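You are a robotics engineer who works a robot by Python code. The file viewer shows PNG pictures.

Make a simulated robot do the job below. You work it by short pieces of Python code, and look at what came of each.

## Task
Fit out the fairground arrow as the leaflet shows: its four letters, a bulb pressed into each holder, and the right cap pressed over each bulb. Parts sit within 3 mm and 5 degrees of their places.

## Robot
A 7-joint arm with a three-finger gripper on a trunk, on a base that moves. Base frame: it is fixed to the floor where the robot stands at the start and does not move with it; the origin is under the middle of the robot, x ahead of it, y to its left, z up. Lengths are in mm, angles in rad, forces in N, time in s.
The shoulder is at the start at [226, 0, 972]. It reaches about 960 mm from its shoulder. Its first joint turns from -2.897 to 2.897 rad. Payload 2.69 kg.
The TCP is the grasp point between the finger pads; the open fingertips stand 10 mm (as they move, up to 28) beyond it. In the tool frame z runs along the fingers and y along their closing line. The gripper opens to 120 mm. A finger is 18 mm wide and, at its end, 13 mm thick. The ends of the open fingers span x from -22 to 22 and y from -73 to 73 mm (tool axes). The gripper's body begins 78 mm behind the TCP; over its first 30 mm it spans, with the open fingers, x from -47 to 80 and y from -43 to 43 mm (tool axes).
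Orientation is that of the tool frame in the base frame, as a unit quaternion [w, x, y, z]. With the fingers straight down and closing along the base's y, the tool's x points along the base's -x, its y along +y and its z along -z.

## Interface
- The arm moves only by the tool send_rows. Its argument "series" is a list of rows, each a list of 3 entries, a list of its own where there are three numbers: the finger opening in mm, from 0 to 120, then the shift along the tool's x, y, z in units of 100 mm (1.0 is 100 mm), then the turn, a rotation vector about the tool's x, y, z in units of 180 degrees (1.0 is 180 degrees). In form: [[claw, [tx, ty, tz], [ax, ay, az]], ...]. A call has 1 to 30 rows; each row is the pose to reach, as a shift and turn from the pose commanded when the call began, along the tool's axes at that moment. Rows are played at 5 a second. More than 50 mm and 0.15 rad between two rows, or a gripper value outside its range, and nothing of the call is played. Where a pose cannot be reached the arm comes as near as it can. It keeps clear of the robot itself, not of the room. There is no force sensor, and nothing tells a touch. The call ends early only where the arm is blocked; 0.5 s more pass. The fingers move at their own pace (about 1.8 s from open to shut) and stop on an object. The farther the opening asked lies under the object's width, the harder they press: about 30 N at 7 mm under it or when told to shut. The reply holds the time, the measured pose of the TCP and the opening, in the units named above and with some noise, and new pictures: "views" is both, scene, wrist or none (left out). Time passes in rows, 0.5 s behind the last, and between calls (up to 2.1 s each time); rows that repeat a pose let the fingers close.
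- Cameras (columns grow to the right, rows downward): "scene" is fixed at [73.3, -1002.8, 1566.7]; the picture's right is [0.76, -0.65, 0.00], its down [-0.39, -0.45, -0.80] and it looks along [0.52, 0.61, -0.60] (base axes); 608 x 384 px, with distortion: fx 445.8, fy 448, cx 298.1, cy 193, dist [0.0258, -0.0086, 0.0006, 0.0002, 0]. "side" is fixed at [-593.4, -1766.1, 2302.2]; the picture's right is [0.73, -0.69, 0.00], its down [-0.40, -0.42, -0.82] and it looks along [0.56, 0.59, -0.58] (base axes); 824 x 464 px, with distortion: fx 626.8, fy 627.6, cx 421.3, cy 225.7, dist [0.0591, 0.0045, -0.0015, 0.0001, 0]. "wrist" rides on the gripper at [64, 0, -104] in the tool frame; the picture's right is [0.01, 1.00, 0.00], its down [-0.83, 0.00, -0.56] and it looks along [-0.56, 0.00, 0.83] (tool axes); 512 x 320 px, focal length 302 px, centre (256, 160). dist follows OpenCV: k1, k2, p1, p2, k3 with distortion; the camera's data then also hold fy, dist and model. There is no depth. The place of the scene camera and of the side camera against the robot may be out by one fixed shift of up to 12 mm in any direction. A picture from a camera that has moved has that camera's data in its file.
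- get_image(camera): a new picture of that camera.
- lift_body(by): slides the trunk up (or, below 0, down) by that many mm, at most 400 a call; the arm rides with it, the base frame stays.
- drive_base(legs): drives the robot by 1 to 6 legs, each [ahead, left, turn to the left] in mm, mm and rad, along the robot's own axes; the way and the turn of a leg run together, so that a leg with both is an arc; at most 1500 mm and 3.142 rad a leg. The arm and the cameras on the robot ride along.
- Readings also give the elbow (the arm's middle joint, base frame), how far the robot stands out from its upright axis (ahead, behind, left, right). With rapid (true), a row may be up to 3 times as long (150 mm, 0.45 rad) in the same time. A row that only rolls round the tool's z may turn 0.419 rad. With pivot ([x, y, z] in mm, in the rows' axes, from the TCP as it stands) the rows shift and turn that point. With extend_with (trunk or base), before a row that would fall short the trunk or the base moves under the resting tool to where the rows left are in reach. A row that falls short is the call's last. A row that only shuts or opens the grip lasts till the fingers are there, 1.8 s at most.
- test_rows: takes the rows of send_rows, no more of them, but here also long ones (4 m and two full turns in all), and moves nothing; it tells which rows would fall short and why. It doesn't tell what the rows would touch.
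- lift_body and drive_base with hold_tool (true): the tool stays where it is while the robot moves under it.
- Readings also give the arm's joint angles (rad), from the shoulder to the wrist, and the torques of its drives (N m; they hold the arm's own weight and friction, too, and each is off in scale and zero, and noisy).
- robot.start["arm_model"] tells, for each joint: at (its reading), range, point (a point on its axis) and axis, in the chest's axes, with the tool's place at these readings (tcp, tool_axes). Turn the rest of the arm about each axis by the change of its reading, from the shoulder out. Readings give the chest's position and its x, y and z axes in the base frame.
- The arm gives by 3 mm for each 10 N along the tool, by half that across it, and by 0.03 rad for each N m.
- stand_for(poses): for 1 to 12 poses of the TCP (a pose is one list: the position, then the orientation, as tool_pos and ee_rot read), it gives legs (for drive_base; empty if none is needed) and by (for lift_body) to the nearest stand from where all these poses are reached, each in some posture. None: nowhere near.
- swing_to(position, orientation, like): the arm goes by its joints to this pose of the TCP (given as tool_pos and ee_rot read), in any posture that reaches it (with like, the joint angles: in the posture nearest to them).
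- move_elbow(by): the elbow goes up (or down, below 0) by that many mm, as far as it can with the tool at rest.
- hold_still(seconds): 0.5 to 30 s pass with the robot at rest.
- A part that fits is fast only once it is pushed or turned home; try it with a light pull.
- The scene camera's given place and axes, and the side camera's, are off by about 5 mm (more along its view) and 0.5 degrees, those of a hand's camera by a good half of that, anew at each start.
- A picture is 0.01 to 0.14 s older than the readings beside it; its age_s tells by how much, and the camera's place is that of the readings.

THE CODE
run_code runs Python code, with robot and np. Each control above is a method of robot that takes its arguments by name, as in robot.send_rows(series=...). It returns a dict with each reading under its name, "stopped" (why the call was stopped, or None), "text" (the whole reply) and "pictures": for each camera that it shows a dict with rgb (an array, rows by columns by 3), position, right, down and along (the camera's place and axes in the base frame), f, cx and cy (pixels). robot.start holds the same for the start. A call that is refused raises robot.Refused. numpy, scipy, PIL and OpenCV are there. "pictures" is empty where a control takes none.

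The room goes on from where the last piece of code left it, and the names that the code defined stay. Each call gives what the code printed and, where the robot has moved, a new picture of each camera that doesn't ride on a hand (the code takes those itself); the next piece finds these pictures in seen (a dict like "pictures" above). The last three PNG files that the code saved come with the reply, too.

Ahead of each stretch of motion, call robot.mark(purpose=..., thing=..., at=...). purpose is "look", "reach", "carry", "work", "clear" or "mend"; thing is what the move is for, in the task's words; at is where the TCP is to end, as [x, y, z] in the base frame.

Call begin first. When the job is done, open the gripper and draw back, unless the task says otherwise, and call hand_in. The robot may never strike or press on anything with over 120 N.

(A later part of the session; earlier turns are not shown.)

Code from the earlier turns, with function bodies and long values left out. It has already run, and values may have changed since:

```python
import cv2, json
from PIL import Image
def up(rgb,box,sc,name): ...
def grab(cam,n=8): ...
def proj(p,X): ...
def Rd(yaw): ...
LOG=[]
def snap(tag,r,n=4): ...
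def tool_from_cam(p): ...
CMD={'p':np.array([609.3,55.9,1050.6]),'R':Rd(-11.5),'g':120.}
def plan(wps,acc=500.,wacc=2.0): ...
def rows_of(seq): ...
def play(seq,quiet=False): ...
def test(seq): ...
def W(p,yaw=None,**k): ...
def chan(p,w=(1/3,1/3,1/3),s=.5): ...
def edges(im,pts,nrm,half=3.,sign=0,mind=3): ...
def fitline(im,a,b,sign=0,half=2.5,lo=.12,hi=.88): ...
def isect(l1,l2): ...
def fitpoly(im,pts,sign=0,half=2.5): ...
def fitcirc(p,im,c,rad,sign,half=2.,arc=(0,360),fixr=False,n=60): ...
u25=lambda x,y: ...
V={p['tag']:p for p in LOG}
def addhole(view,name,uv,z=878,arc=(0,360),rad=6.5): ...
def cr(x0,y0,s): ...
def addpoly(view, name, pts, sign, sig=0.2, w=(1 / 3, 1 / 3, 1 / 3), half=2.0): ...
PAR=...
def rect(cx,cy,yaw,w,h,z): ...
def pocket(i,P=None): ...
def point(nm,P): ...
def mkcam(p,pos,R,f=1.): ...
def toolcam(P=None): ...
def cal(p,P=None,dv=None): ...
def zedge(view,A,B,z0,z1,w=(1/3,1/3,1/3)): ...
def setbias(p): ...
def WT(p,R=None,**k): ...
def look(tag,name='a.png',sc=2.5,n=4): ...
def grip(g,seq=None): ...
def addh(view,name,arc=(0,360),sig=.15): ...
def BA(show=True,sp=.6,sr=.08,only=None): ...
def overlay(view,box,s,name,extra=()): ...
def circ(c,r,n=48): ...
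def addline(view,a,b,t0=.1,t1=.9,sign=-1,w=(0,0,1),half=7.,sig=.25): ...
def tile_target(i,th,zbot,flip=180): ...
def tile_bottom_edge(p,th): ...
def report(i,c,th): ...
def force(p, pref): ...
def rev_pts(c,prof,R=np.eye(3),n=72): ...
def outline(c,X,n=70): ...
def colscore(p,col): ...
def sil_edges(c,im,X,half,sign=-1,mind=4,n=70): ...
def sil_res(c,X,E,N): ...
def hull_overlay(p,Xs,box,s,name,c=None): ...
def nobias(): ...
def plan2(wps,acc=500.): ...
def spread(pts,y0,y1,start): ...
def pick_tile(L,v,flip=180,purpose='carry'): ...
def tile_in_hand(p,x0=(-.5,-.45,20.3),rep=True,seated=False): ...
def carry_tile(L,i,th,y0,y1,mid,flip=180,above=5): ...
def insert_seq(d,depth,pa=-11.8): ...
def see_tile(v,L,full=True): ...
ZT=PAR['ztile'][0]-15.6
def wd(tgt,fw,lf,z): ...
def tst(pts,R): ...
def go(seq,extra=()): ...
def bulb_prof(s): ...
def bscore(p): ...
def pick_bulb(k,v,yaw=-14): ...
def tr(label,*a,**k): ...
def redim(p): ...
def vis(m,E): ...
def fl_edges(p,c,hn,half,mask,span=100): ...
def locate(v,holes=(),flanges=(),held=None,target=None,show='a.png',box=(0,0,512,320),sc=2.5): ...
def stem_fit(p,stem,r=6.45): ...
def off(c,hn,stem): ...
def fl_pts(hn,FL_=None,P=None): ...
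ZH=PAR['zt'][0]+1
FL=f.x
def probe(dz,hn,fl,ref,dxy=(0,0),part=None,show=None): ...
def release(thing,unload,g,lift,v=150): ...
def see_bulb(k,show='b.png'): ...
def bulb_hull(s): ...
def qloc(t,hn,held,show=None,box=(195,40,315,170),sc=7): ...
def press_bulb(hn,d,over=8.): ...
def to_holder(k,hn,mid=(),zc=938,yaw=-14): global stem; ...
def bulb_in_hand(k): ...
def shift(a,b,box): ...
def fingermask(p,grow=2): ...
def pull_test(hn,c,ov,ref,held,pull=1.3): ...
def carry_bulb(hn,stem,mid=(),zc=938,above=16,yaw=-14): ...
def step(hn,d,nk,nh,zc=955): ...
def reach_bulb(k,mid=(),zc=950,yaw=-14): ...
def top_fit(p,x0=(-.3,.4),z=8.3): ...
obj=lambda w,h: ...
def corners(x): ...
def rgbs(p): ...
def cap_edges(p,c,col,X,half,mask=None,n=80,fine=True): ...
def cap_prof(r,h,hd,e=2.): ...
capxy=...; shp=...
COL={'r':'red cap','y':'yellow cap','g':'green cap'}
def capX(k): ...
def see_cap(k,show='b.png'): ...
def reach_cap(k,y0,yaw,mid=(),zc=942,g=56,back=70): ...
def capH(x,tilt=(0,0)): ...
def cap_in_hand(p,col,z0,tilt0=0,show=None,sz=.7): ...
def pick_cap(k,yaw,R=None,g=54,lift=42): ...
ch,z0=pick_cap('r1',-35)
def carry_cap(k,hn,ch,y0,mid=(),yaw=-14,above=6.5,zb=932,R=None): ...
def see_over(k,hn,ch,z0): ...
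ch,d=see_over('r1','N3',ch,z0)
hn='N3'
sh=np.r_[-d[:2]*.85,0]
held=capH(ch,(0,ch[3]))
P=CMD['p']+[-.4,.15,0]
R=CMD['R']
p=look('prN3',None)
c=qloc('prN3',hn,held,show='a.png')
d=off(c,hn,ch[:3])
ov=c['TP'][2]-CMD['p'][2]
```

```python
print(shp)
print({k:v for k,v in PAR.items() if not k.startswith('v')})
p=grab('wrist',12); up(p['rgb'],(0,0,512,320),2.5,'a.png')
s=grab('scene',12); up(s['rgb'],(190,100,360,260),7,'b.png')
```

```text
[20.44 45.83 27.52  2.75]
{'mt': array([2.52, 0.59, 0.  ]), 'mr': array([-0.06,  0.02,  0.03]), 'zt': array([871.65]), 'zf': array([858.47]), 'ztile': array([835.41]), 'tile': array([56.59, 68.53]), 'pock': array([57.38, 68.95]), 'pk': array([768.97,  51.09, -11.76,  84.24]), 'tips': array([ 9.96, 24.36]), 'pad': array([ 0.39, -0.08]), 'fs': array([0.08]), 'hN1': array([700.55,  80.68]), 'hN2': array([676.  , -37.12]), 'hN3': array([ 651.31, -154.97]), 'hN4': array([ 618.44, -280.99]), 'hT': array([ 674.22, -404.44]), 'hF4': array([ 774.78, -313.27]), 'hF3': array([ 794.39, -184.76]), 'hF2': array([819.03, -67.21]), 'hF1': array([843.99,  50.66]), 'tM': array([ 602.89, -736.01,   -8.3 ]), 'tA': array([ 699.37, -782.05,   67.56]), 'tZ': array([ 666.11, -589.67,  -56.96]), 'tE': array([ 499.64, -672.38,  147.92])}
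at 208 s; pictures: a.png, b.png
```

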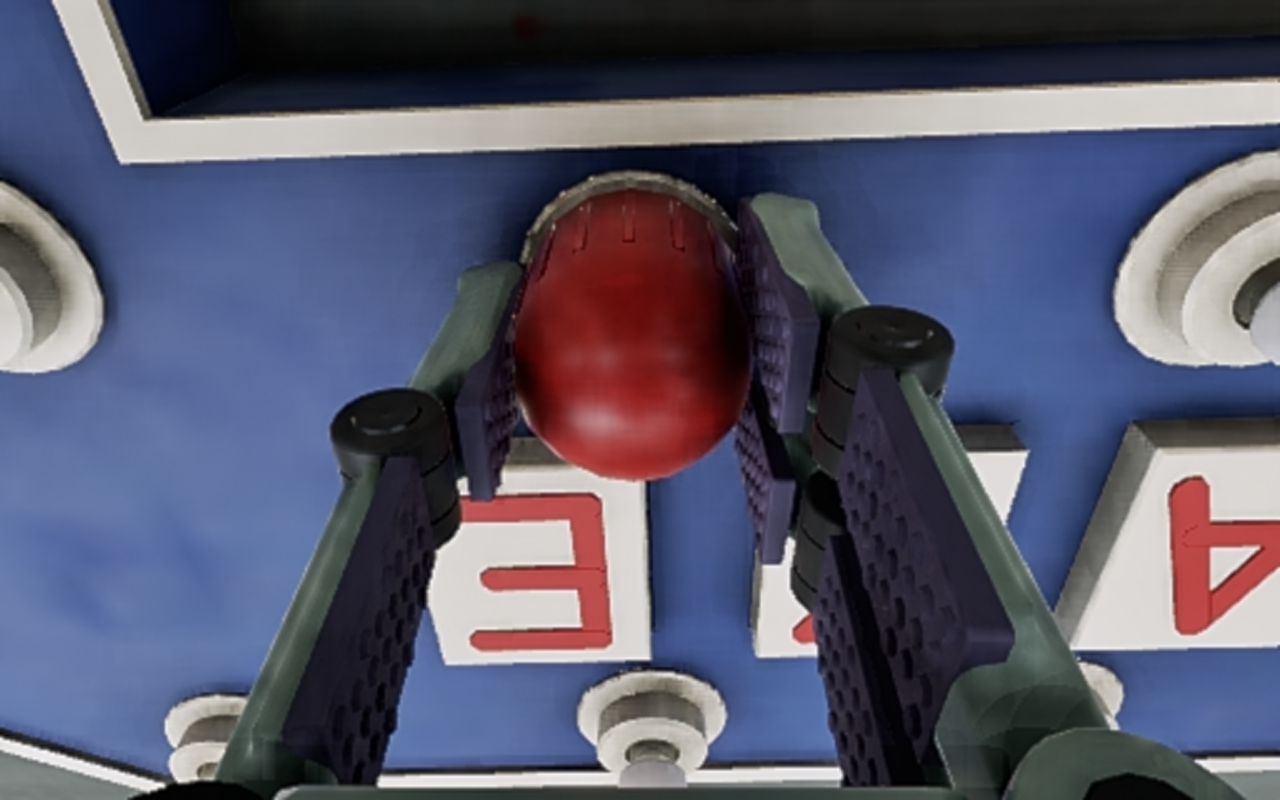

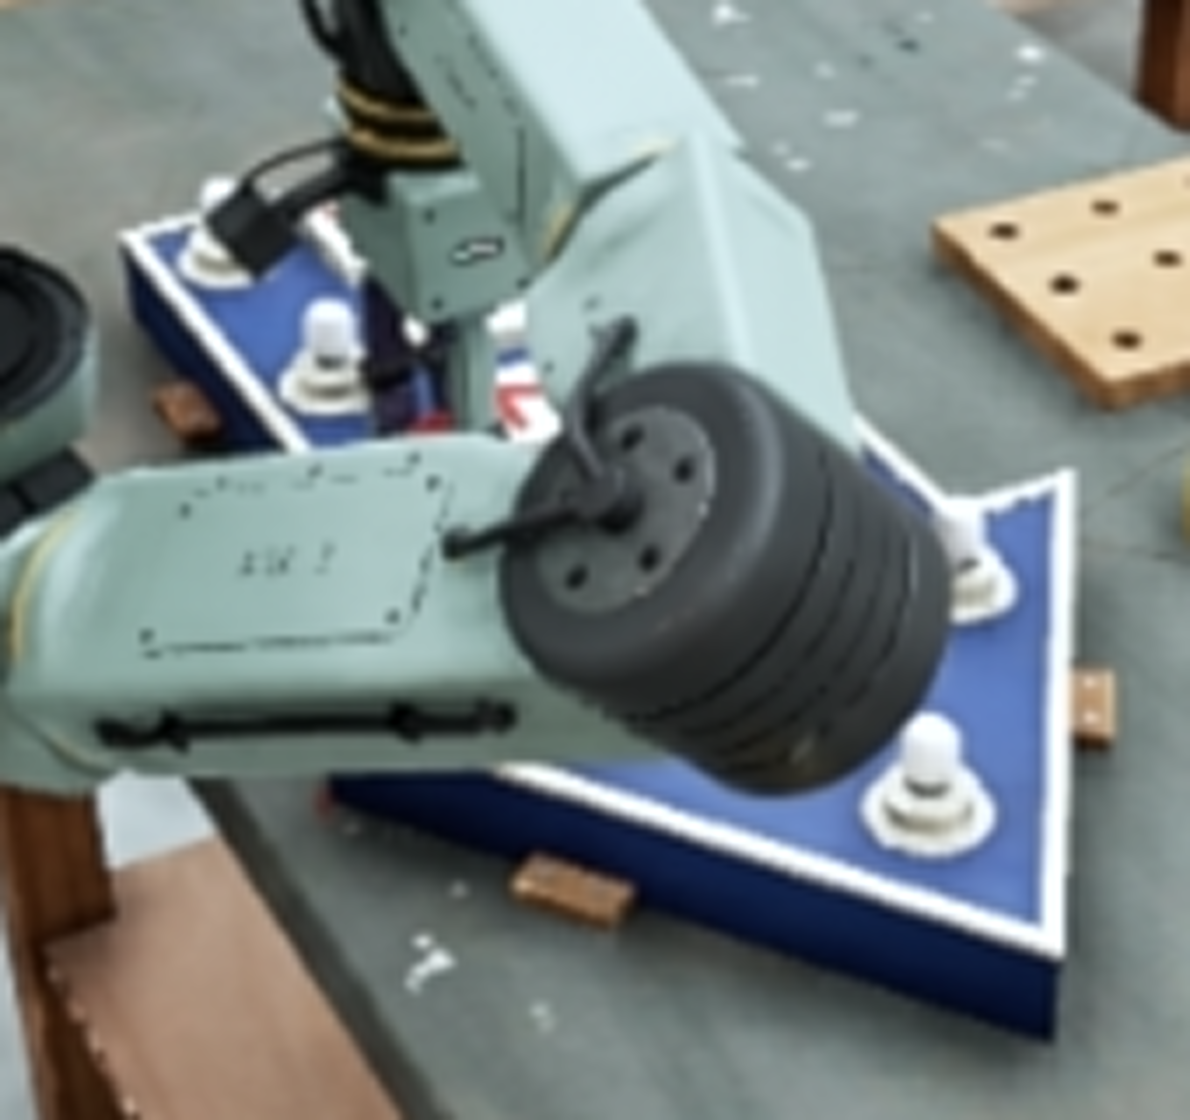

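```python
print(FL,ZH)
p2=V['prN3']; c=cal(p2); pp=grab('wrist',16)
def ovl(box,sc,hn2,name):
    x0,y0,x1,y1=box; im=cv2.resize(pp['rgb'][y0:y1,x0:x1],None,fx=sc,fy=sc,interpolation=cv2.INTER_CUBIC); T=lambda uv:np.round(((uv-[x0,y0]+.5)*sc-.5)*16).astype(np.int32)
    im2=im.copy()
    for (z,rr,col) in [(ZH,16,(255,0,0)),(ZH-12,16,(0,255,0)),(ZH-10,16,(255,0,255)),(860.75,FL[0],(0,255,255))]:
        cv2.polylines(im2,[T(proj(c,circ(np.r_[PAR['h'+hn2],z],rr)))],True,col,1,cv2.LINE_AA,4)
    Image.fromarray(np.hstack([im,im2])).save(name)
ovl((225,260,300,320),10,'F3','a.png'); ovl((435,50,512,155),8,'N2','b.png')
```

```text
[22.99  2.28] 872.6457190305781
at 208 s; pictures: a.png, b.png
```

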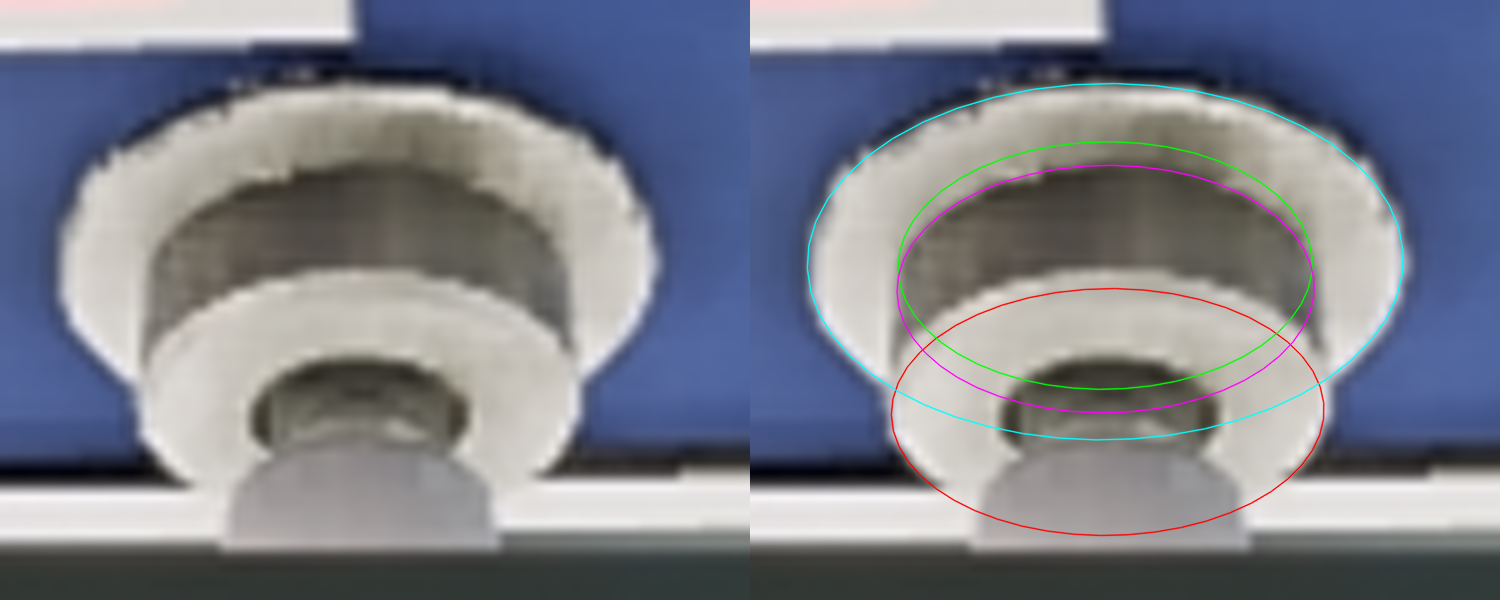

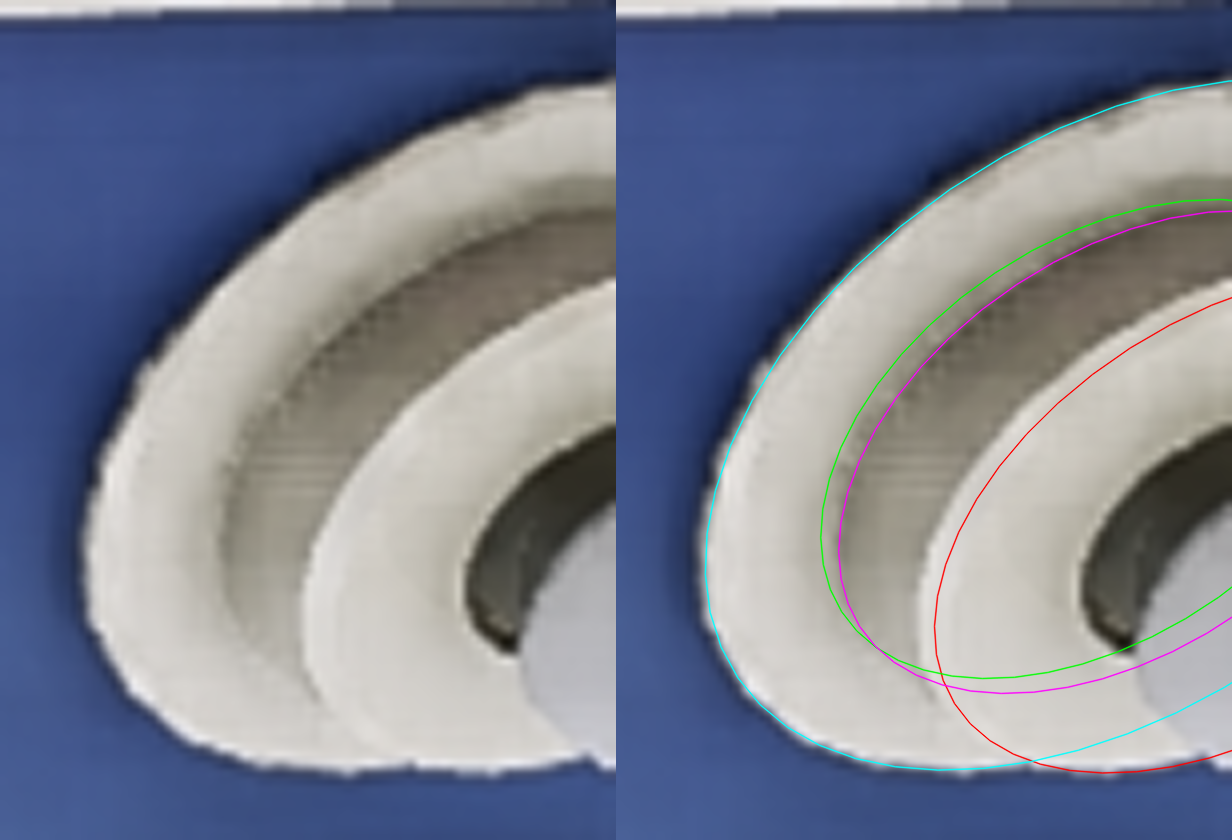

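```python
c=cal(V['prN3']); LOG.append(V['prN3']); held=capH(ch,(0,ch[3]))
ok=pull_test('N3',c,ov,V['capN3'],held); print(ok); cap_in_hand(V['pullN3'],'r',z0,ch[3])
c2=qloc('pullN3',hn,held,show='a.png'); off(c2,hn,ch[:3])
```

```text
pull: read moved [-0.1  0.1  0. ] seen [-0.08  0.07  0.04] over -0.79 -1.48 F [ 3.69  1.29 -0.29] g 38.4
True
cap in hand [ 1.26 -0.18 33.39 -0.18] res 0.36 56
offset from N3 [ 0.26  0.09 -9.9 ]
at 209 s; pictures: scene, side, a.png
```

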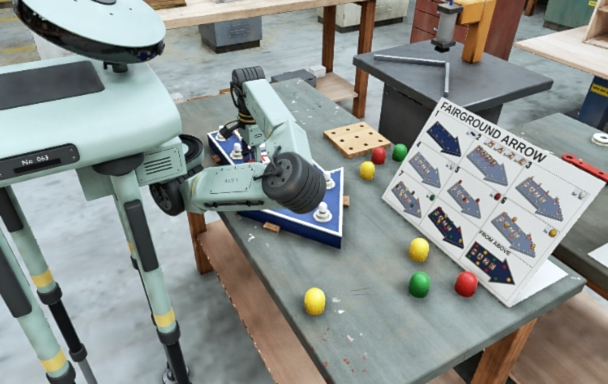

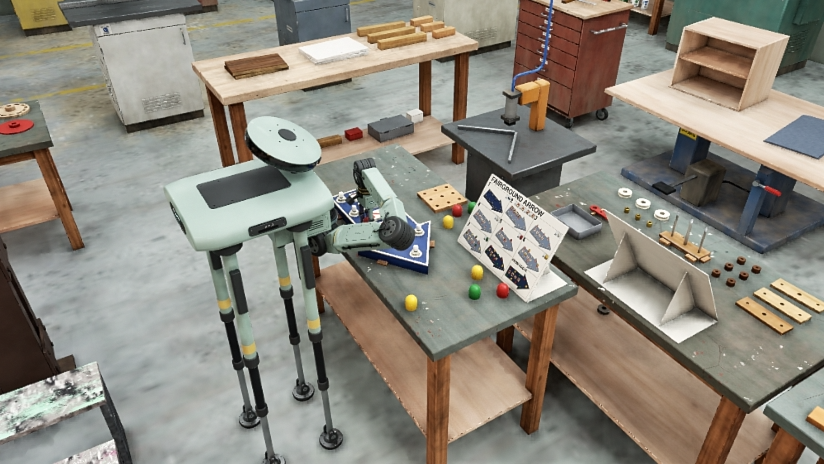

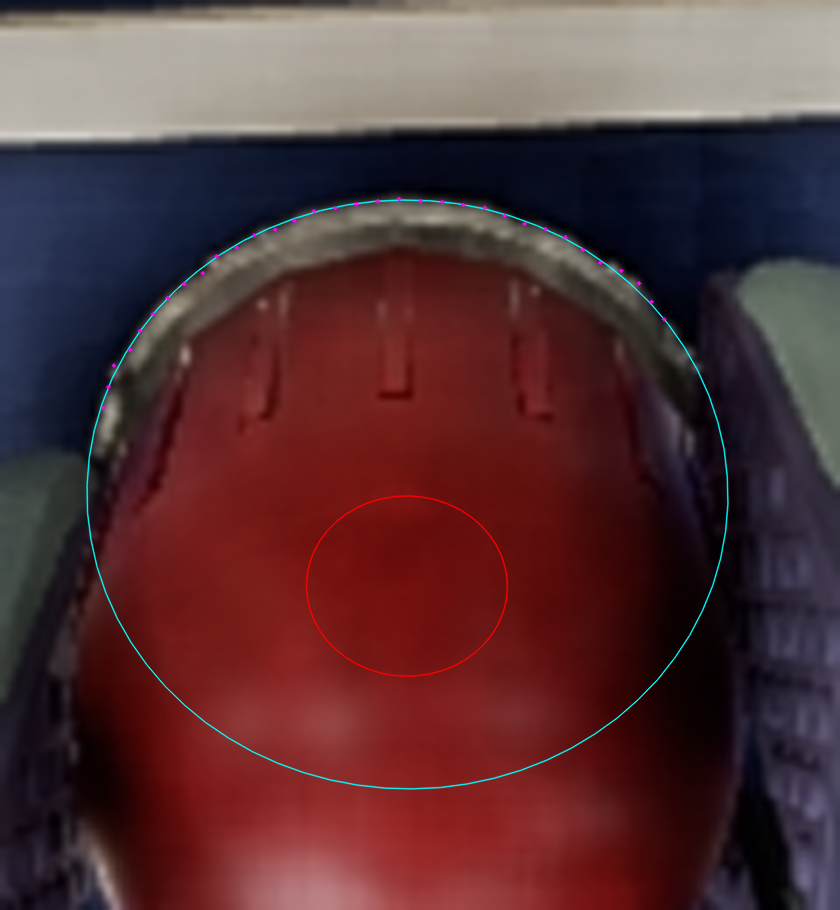

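```python
P=CMD['p']+[0,0,1.0]; r=play([(P,CMD['R'],0)])
p=look('pull2N3',None); c2=qloc('pull2N3',hn,held); off(c2,hn,ch[:3]); print(force(p,V['capN3']), p['tp']-V['prN3']['tp'], p['tp'][2]-CMD['p'][2]); cap_in_hand(p,'r',z0,ch[3])
for t in V:
    if t.startswith('pull') and 'cap'+t[4:] not in V and 'ov'+t[4:] in V: print(t,force(V[t],V['ov'+t[4:]]))
```

```text
t 208.8 rows 1 pos [654.0, -155.3, 895.9] err [ 0.84  0.13 -2.48] [ 0.09 -0.24  0.11] g 38.4 q [ 1.19  1.92 -0.9   2.48 -0.83  1.66 -1.65] tq [ 0.4   9.96  6.46 -5.86  0.22  0.74  0.03] elb [516.4, -488.1, 1076.0] cz 931.4
offset from N3 [ 0.28  0.05 -9.92]
[ 3.42  2.32 -2.84] [-0.1  0.1  0. ] -2.4777117399518147
cap in hand [ 1.28 -0.17 33.36 -0.18] res 0.3 57
at 209 s; pictures: scene, side
```

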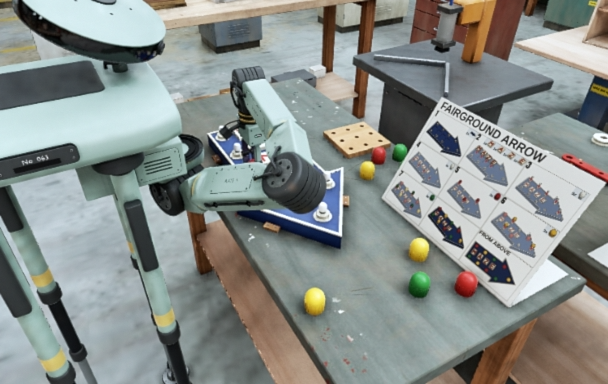

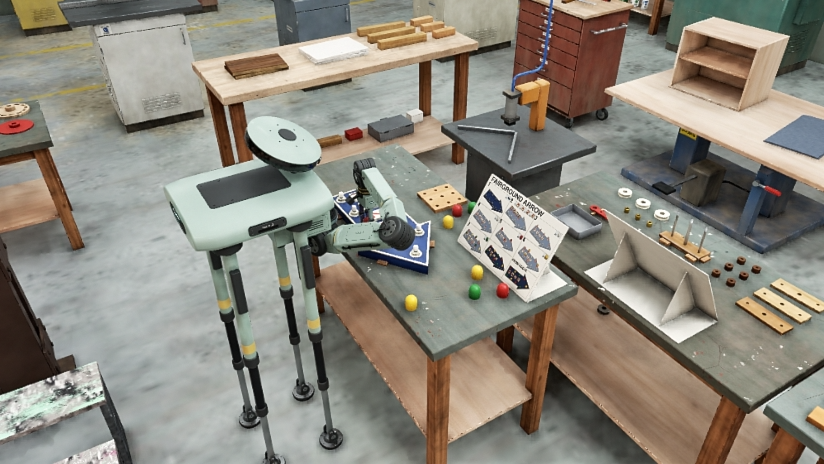

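```python
release('red cap',-2.0,54,48); p=look('relN3','a.png')
ok=reach_cap('r2',-14,-47,mid=[(700,-430,945)],zc=932,g=52); print(ok)
```

```text
t 210.5 rows 5 pos [651.5, -156.8, 941.9] err [-1.66 -1.37 -2.48] [ 0.09 -0.24  0.11] g 54.4 q [ 1.19  1.96 -0.8   2.39 -0.74  1.74 -1.67] tq [-0.48 10.3   5.56 -6.59 -0.16 -0.15 -0.01] elb [509.1, -476.5, 1090.7] cz 930.8
Traceback (most recent call last):
  File "code96", line 2, in <module>
    ok=reach_cap('r2',-14,-47,mid=[(700,-430,945)],zc=932,g=52); print(ok)
  File "code85", line 17, in reach_cap
    r=go(seq,[(np.array([x,y,852.]),Rd(yaw),g)]); p=look('hov'+k,None); return see_cap(k)
  File "code46", line 5, in go
    if 'every row' not in t: raise RuntimeError('not played: '+t)
                             ^^^^^^^^^^^^^^^^^^^^^^^^^^^^^^^^^^^^
RuntimeError: not played: would fall short: row 16 (row 16: joint 7 at its end (1 is at the shoulder); short by 4.0 mm and 0.0 rad; another posture of the arm reaches the last pose; with extend_with the robot looks for a place from which the rows are in reach)
at 210 s; pictures: scene, side, a.png
```

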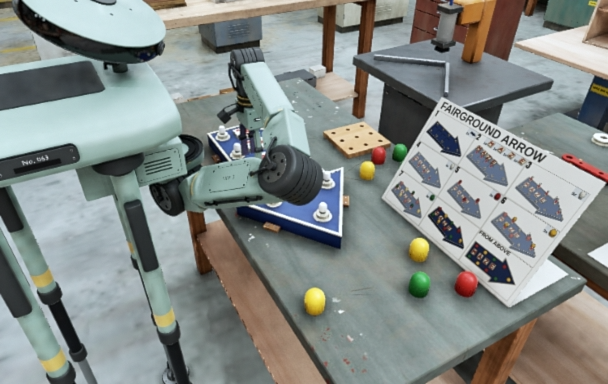

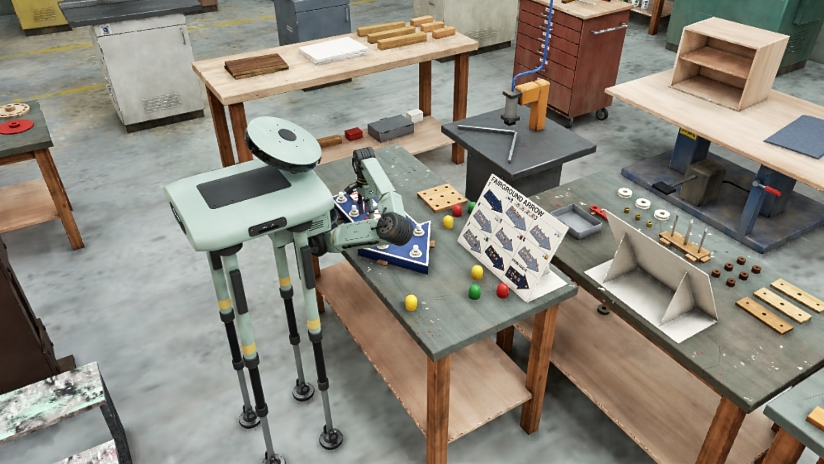

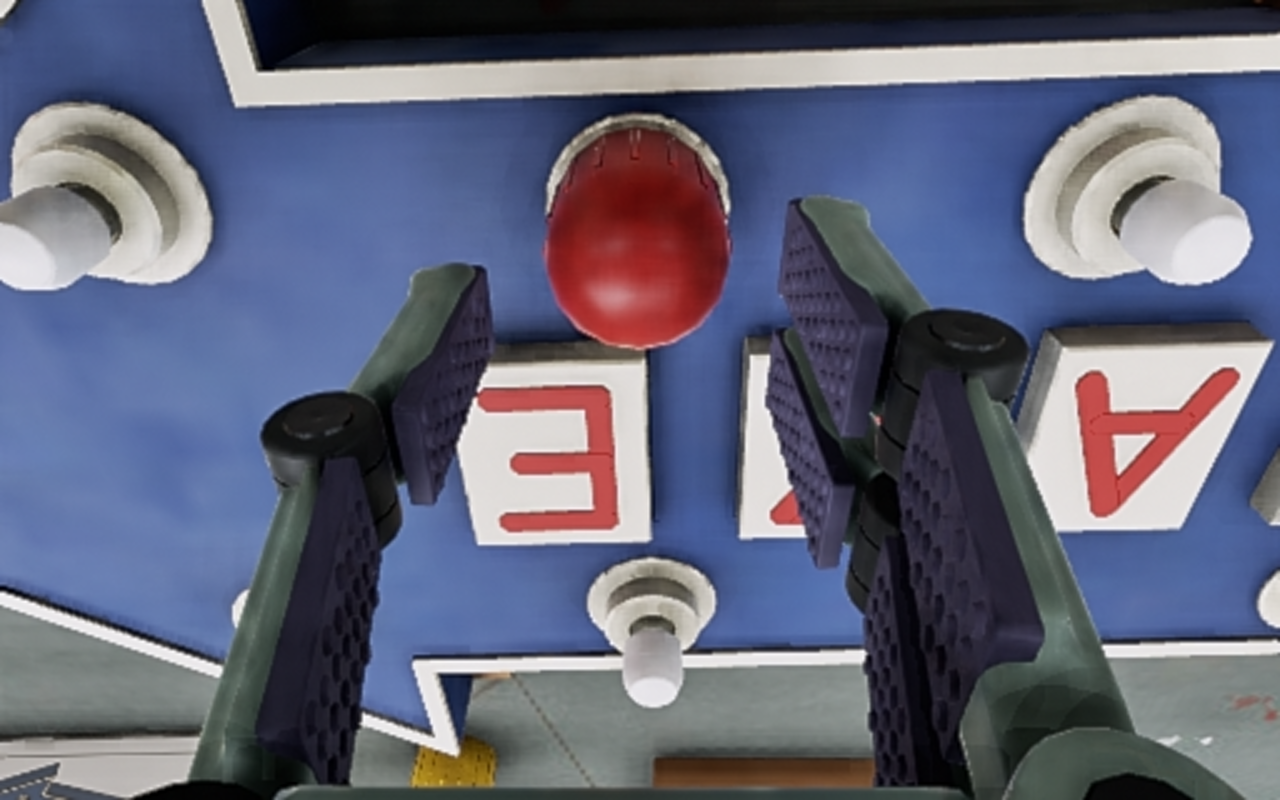

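```python
def cap_path(k,y0,yaw,mid=(),zc=942,g=56,back=70,ymid=None,R=None):
    x,y=capxy[k]; P=CMD['p']; A=np.array(mid[-1][:2] if len(mid) else P[:2]); d=np.array([x,y])-A; d/=np.linalg.norm(d)
    pts=[list(m) for m in mid]+[[x-d[0]*back*.6,y-d[1]*back*.6,zc-10]]; ys=spread(pts,y0,yaw,P)
    if ymid is not None: ys[:len(ymid)]=ymid
    return plan([W(q,ys[i],r=100,g=g) for i,q in enumerate(pts[:-1])]+[W(pts[-1],yaw,g=g,r=45),W([x,y,902],g=g)])
def tseq(seq,extra=()):
    s=list(seq)+list(extra); k=int(np.ceil(len(s)/30)); s=s[::-1][::k][::-1]; return robot.test_rows(series=rows_of(s))['text'][:230],len(s)
x,y=capxy['r2']
for yaw in (-47,-49,-51,-54,-58):
    for ym in (None,[-42]):
        seq=cap_path('r2',-14,yaw,[(700,-430,945)],932,52,ymid=ym); print(yaw,ym,tseq(seq,[(np.array([x,y,852.]),Rd(yaw),52)]))
n=np.array([.981,-.195,0])
for yaw in (-40,-47,-51,-58,-70,-85,-101):
    R=Rd(yaw); print(yaw,abs(R[:,1]@n)*39+abs(R[:,0]@n)*22)
```

```text
-47 None ('would fall short: row 16 (row 16: joint 7 at its end (1 is at the shoulder); short by 4.0 mm and 0.0 rad; another posture of the arm reaches the last pose; with extend_with the robot looks for a place from which the rows are in re', 17)
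-47 [-42] ('would fall short: row 16 (row 16: joint 7 at its end (1 is at the shoulder); short by 4.0 mm and 0.0 rad; another posture of the arm reaches the last pose; with extend_with the robot looks for a place from which the rows are in re', 17)
-49 None ('every row is in reach', 17)
-49 [-42] ('every row is in reach', 17)
-51 None ('every row is in reach', 17)
-51 [-42] ('every row is in reach', 17)
-54 None ('every row is in reach', 17)
-54 [-42] ('every row is in reach', 17)
-58 None ('every row is in reach', 17)
-58 [-42] ('every row is in reach', 17)
-40 38.056973186026525
-47 40.65065972878762
-51 41.862794619736235
-58 43.490279999547276
-70 44.763396865082484
-85 43.605264025489696
-101 39.100317700136685
at 210 s; pictures: scene, side
```

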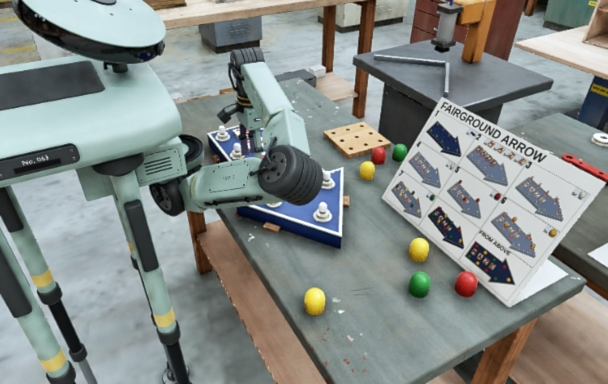

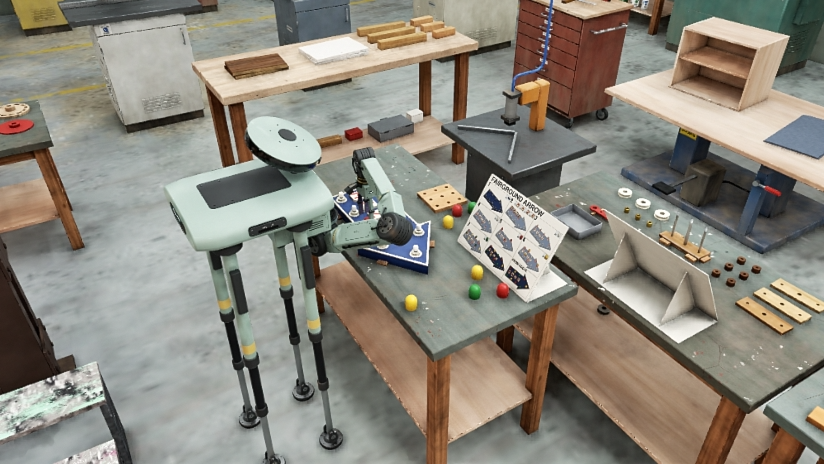

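```python
ok=reach_cap('r2',-14,-51,mid=[(700,-430,945)],zc=932,g=52); print(ok)
p=V['hovr2']; c=cal(p); im=cv2.resize(p['rgb'],None,fx=2.5,fy=2.5,interpolation=cv2.INTER_CUBIC); T=lambda uv:np.round(((uv+.5)*2.5-.5)*16).astype(np.int32)
ft=np.array([[880,-425,ZT],[798.5,-835,ZT]]); L=ft[0]+np.linspace(.45,1,30)[:,None]*(ft[1]-ft[0])
cv2.polylines(im,[T(proj(c,L))],False,(0,255,255),1,cv2.LINE_AA,4); Image.fromarray(im).save('a.png')
```

```text
t 214.3 rows 16 pos [773.6, -749.4, 900.1] err [ 2.05 -1.19 -1.9 ] [-0.05 -0.1  -0.08] g 52.3 q [ 1.17  1.85 -1.51  0.63 -1.45  1.83 -2.96] tq [ 0.32 25.72  6.16 -0.46 -0.09 -0.1   0.  ] elb [532.3, -495.2, 1034.4] cz 931.6
cap r2 view shift [-0.86  0.75 -0.02] res 0.4 70
True
at 214 s; pictures: scene, side, b.png, a.png
```

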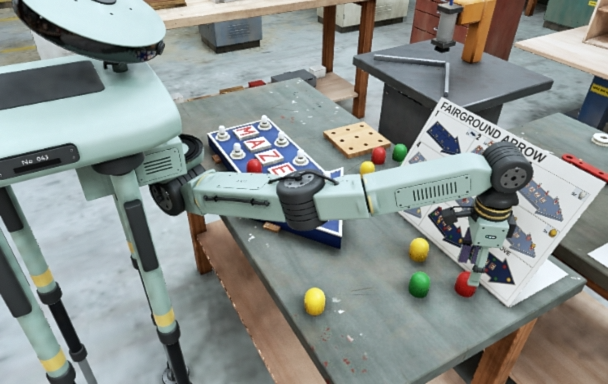

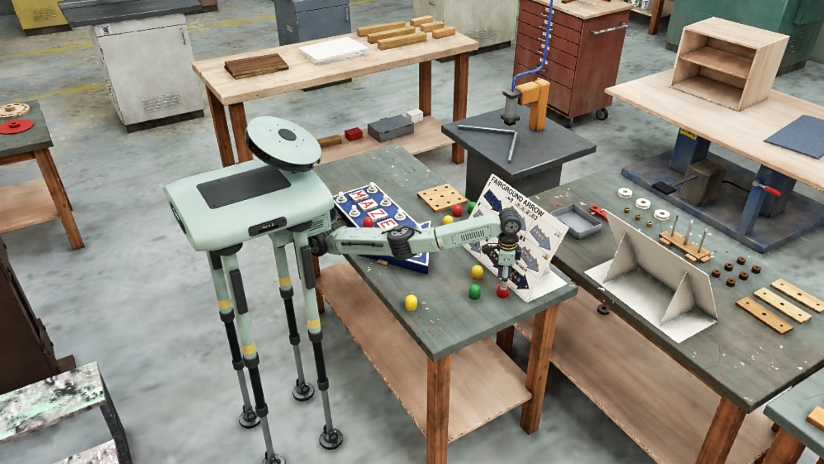

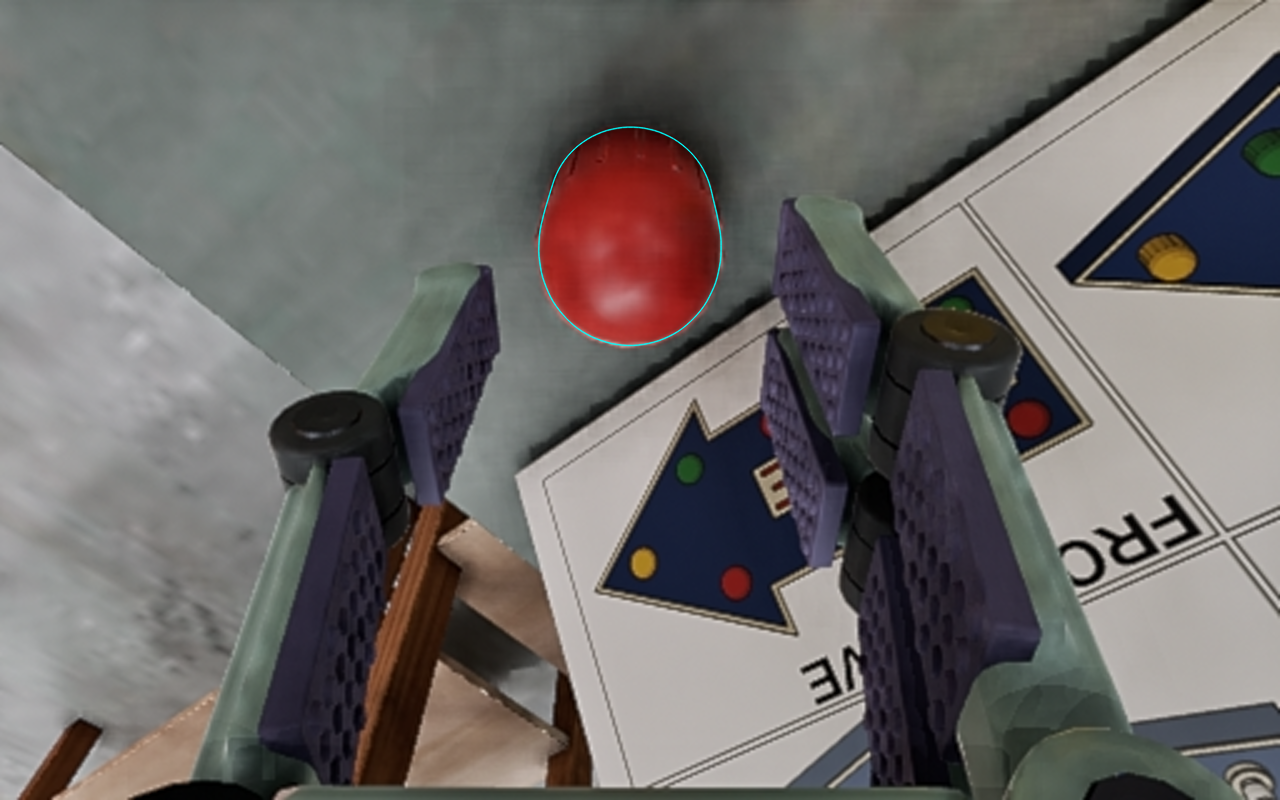

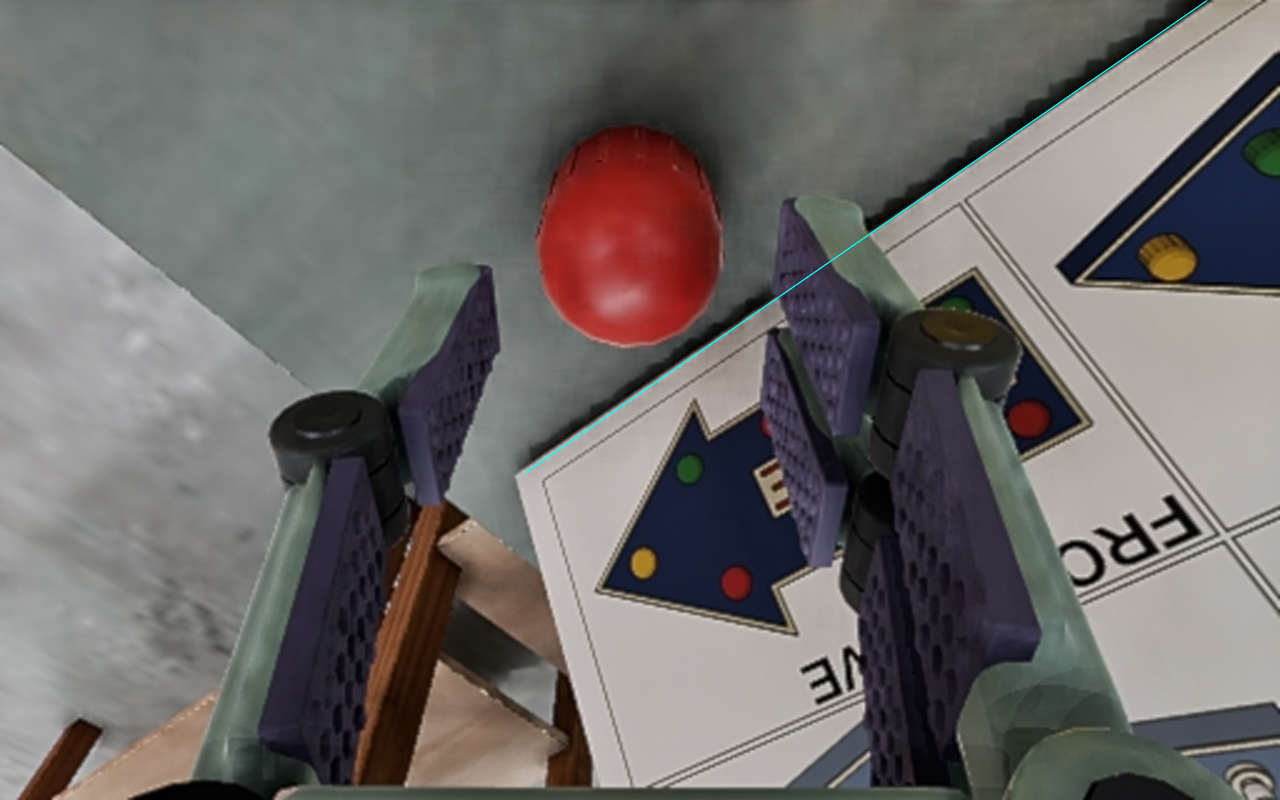

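```python
ch,z0=pick_cap('r2',-51,g=52)
```

```text
true TCP [ 772.83 -748.05  899.88] bias [ 1.29  0.16 -2.12] [-0.21 -0.02 -0.24]
t 216.4 rows 5 pos [771.9, -747.5, 854.6] err [ 1.32  0.83 -1.46] [-0.2  -0.16 -0.08] g 39.8 q [ 1.23  1.79 -1.51  0.77 -1.46  1.77 -2.9 ] tq [-0.29 25.43  7.05 -0.98 -0.03  0.   -0.04] elb [512.8, -506.8, 1014.5] cz 931.6
z0 34.82456808658617
cap in hand [ 0.47  0.9  34.5   0.27] res 0.41 51
t 217.7 rows 4 pos [772.0, -747.6, 896.1] err [ 1.42  0.73 -1.96] [-0.2  -0.16 -0.08] g 39.8 q [ 1.19  1.85 -1.5   0.67 -1.45  1.83 -2.95] tq [-0.75 25.21  6.37 -1.01 -0.04 -0.03 -0.07] elb [527.2, -499.3, 1033.6] cz 931.6
cap in hand [ 0.32  0.69 34.77  0.  ] res 0.26 57
at 218 s; pictures: scene, side, a.png
```

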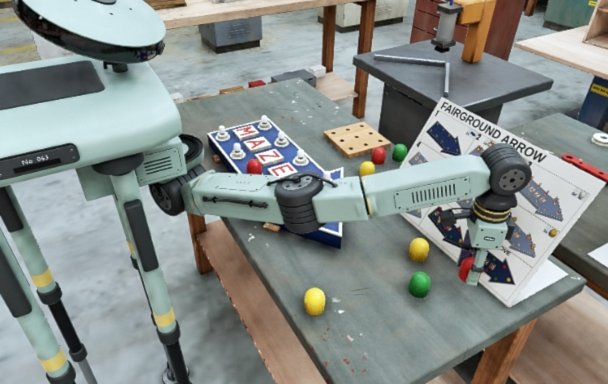

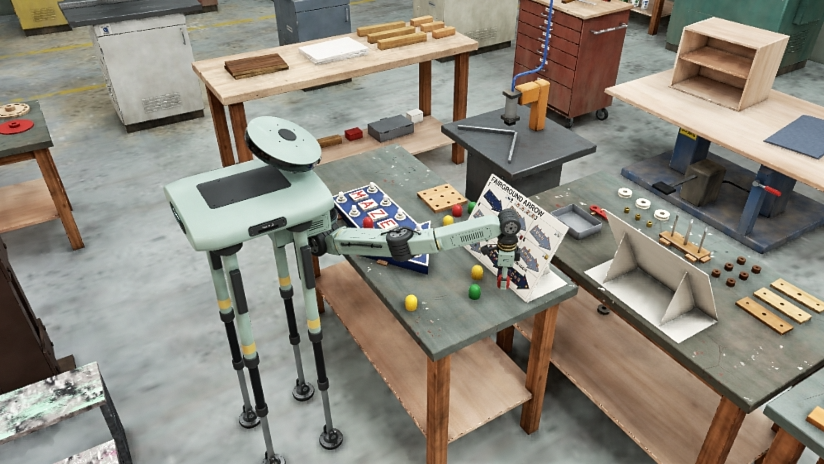

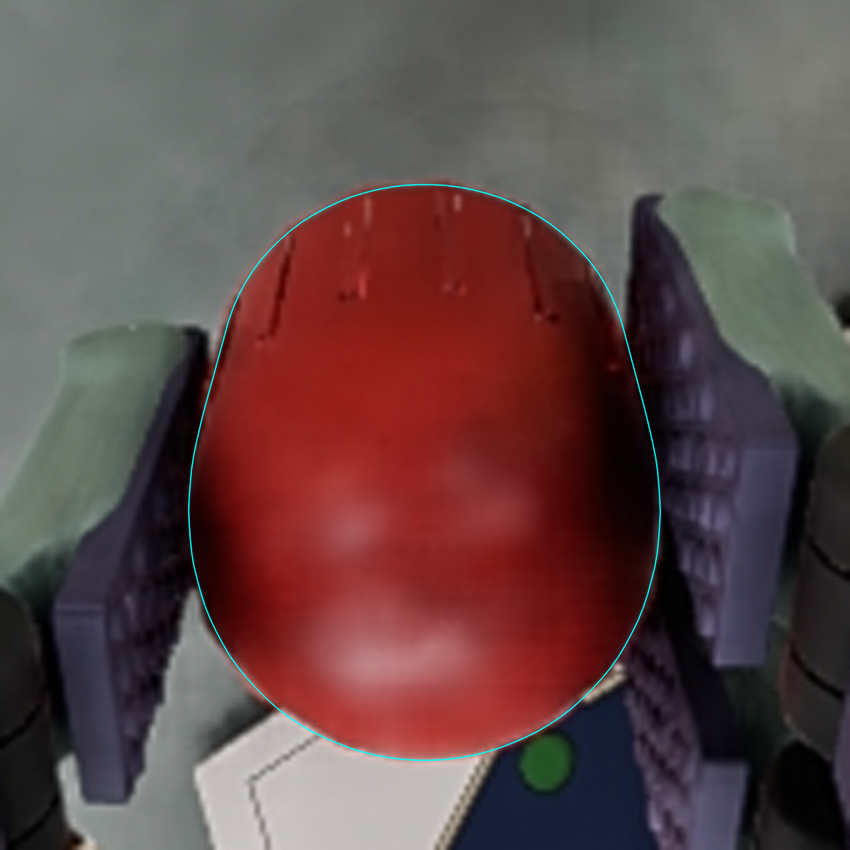

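```python
hn='F4'; k='r2'
carry_cap(k,hn,ch,-51); ch,d=see_over(k,hn,ch,z0)
```

```text
t 220.9 rows 14 pos [776.1, -314.6, 908.8] err [ 1.18 -0.58 -5.11] [0.   0.   0.22] g 39.8 q [ 1.35  1.96 -1.19  2.05 -1.05  1.7  -2.29] tq [ 0.26 13.14  9.54 -4.35 -0.06 -0.07 -0.04] elb [466.1, -491.5, 1078.5] cz 931.2
cap in hand [ 0.21  0.64 35.11 -0.07] res 0.22 58
view shift [ 0.26  0.09  0.03 -0.02 -0.    0.11] {'F3': (37, np.float64(0.11)), 'F4': (38, np.float64(0.1))} []
true TCP [ 775.81 -313.78  908.92] bias [ 0.89  0.24 -5.  ] [ 0.05 -0.01 -0.09]
offset from F4 [0.95 0.23 1.33]
at 221 s; pictures: scene, side, b.png
```

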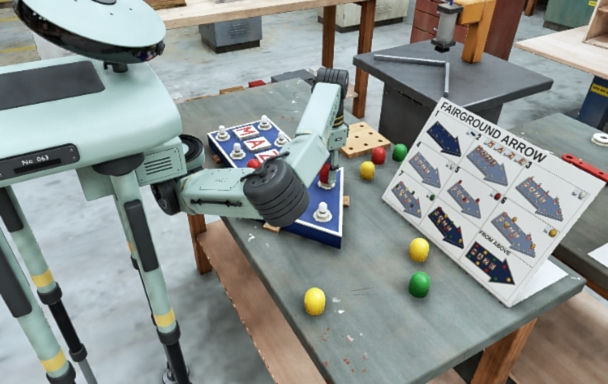

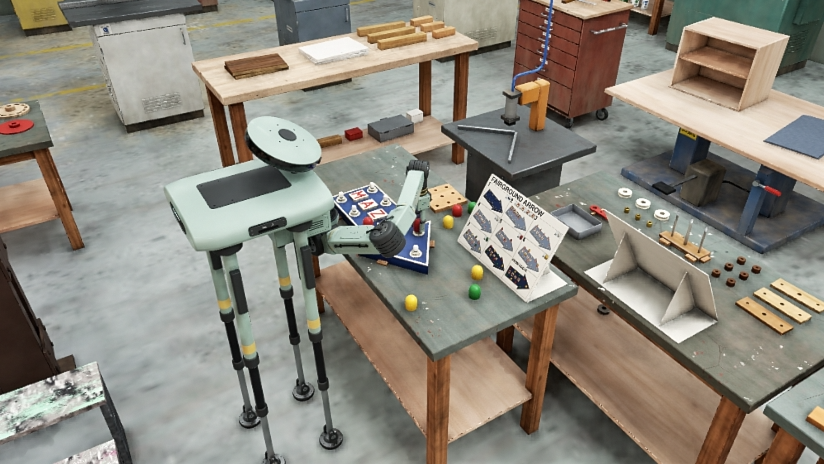

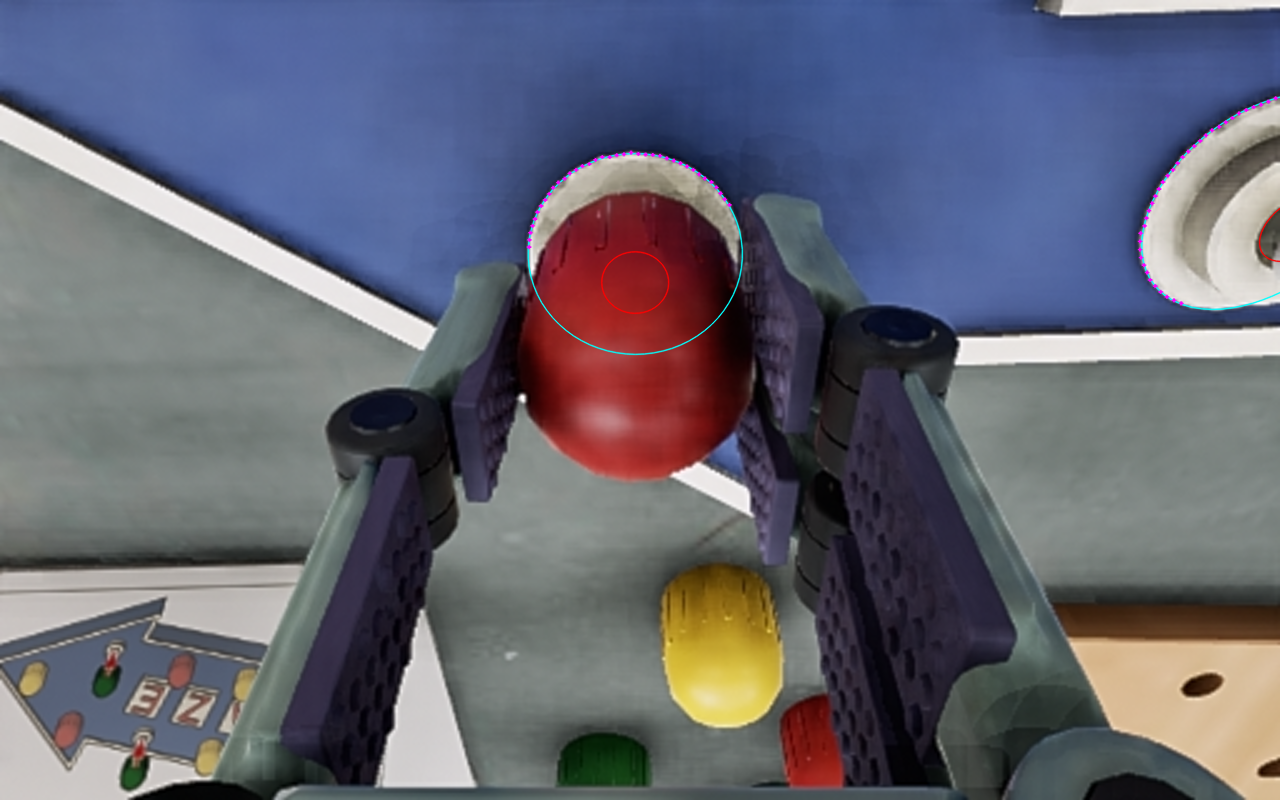

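```python
SEAT=9.9
def slide_cap(k,hn,ch,d,depth=7.5):
    R=CMD['R']; P=CMD['p']-np.r_[.85*d[:2],0]; held=capH(ch,(0,ch[3]))
    robot.mark(purpose='work',thing=COL[k[0]],at=(P-[0,0,d[2]+SEAT]).round(1).tolist())
    zs=[max(0,d[2]-2.5)]+([d[2]+1] if d[2]>2 else [d[2]+2])+[d[2]+depth]
    r=play([(P-[0,0,z],R,0) for z in zs]); p=look('cm'+hn,None); c=qloc('cm'+hn,hn,held); d=off(c,hn,ch[:3]); F=force(p,V['cap'+hn]); print('F',F,'over',round(c['TP'][2]-CMD['p'][2],2)); return d,F,c
def press_cap(k,hn,ch,d,c,ovt=6.0):
    R=CMD['R']; P=CMD['p']-np.r_[.7*d[:2],0]; held=capH(ch,(0,ch[3])); zseat=c['TP'][2]-(d[2]+SEAT); dz=P[2]-(zseat-ovt)
    r=play([(P-[0,0,dz*f],R,0) for f in (.35,.72,1)]); p=look('pr'+hn,None); c=qloc('pr'+hn,hn,held,show='a.png'); d=off(c,hn,ch[:3]); ov=c['TP'][2]-CMD['p'][2]
    print('over',ov,p['tp'][2]-CMD['p'][2],'F',force(p,V['cap'+hn])); cap_in_hand(p,k[0],z0,ch[3]); return d,c,ov
d,F,c=slide_cap(k,hn,ch,d)
```

```text
t 221.9 rows 3 pos [774.6, -312.9, 903.7] err [ 0.48  1.32 -1.38] [0.   0.   0.22] g 39.8 q [ 1.36  1.95 -1.2   2.07 -1.06  1.69 -2.28] tq [-0.27 12.55  8.61 -4.23 -0.05 -0.1   0.05] elb [466.1, -494.4, 1074.9] cz 931.2
offset from F4 [-0.35  0.41 -5.09]
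F [-1.34 -0.4   3.19] over -2.58
at 222 s; pictures: scene, side
```

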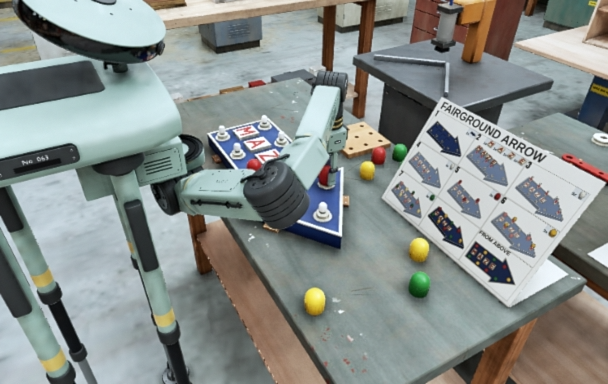

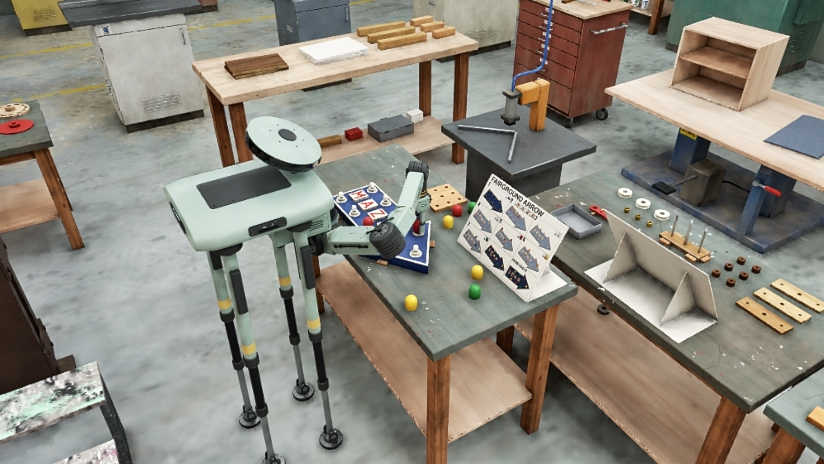

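```python
d,c,ov=press_cap(k,hn,ch,d,c)
if d[2]<-9.0: ok=pull_test(hn,c,ov,V['cap'+hn],capH(ch,(0,ch[3])),pull=2.2); print(ok)
```

```text
t 222.7 rows 3 pos [774.2, -314.6, 898.0] err [-0.16 -0.1   6.31] [-0.01 -0.11  0.22] g 39.8 q [ 1.35  1.94 -1.21  2.08 -1.07  1.68 -2.28] tq [-0.78  9.34  1.84 -0.26 -0.18 -0.25  0.02] elb [467.6, -496.4, 1076.3] cz 934.1
offset from F4 [ -0.01   0.16 -10.54]
over 5.356803657762157 6.314348932811868 F [-1.67 -1.5  24.87]
cap in hand [ 4.86  0.63 30.22  0.8 ] res 0.49 54
pull: read moved [ 0.4 -0.1  0.2] seen [ 0.26 -0.13  0.27] over -2.26 -1.37 F [ 2.44 -1.73  0.65] g 39.8
False
at 223 s; pictures: scene, side, a.png
```

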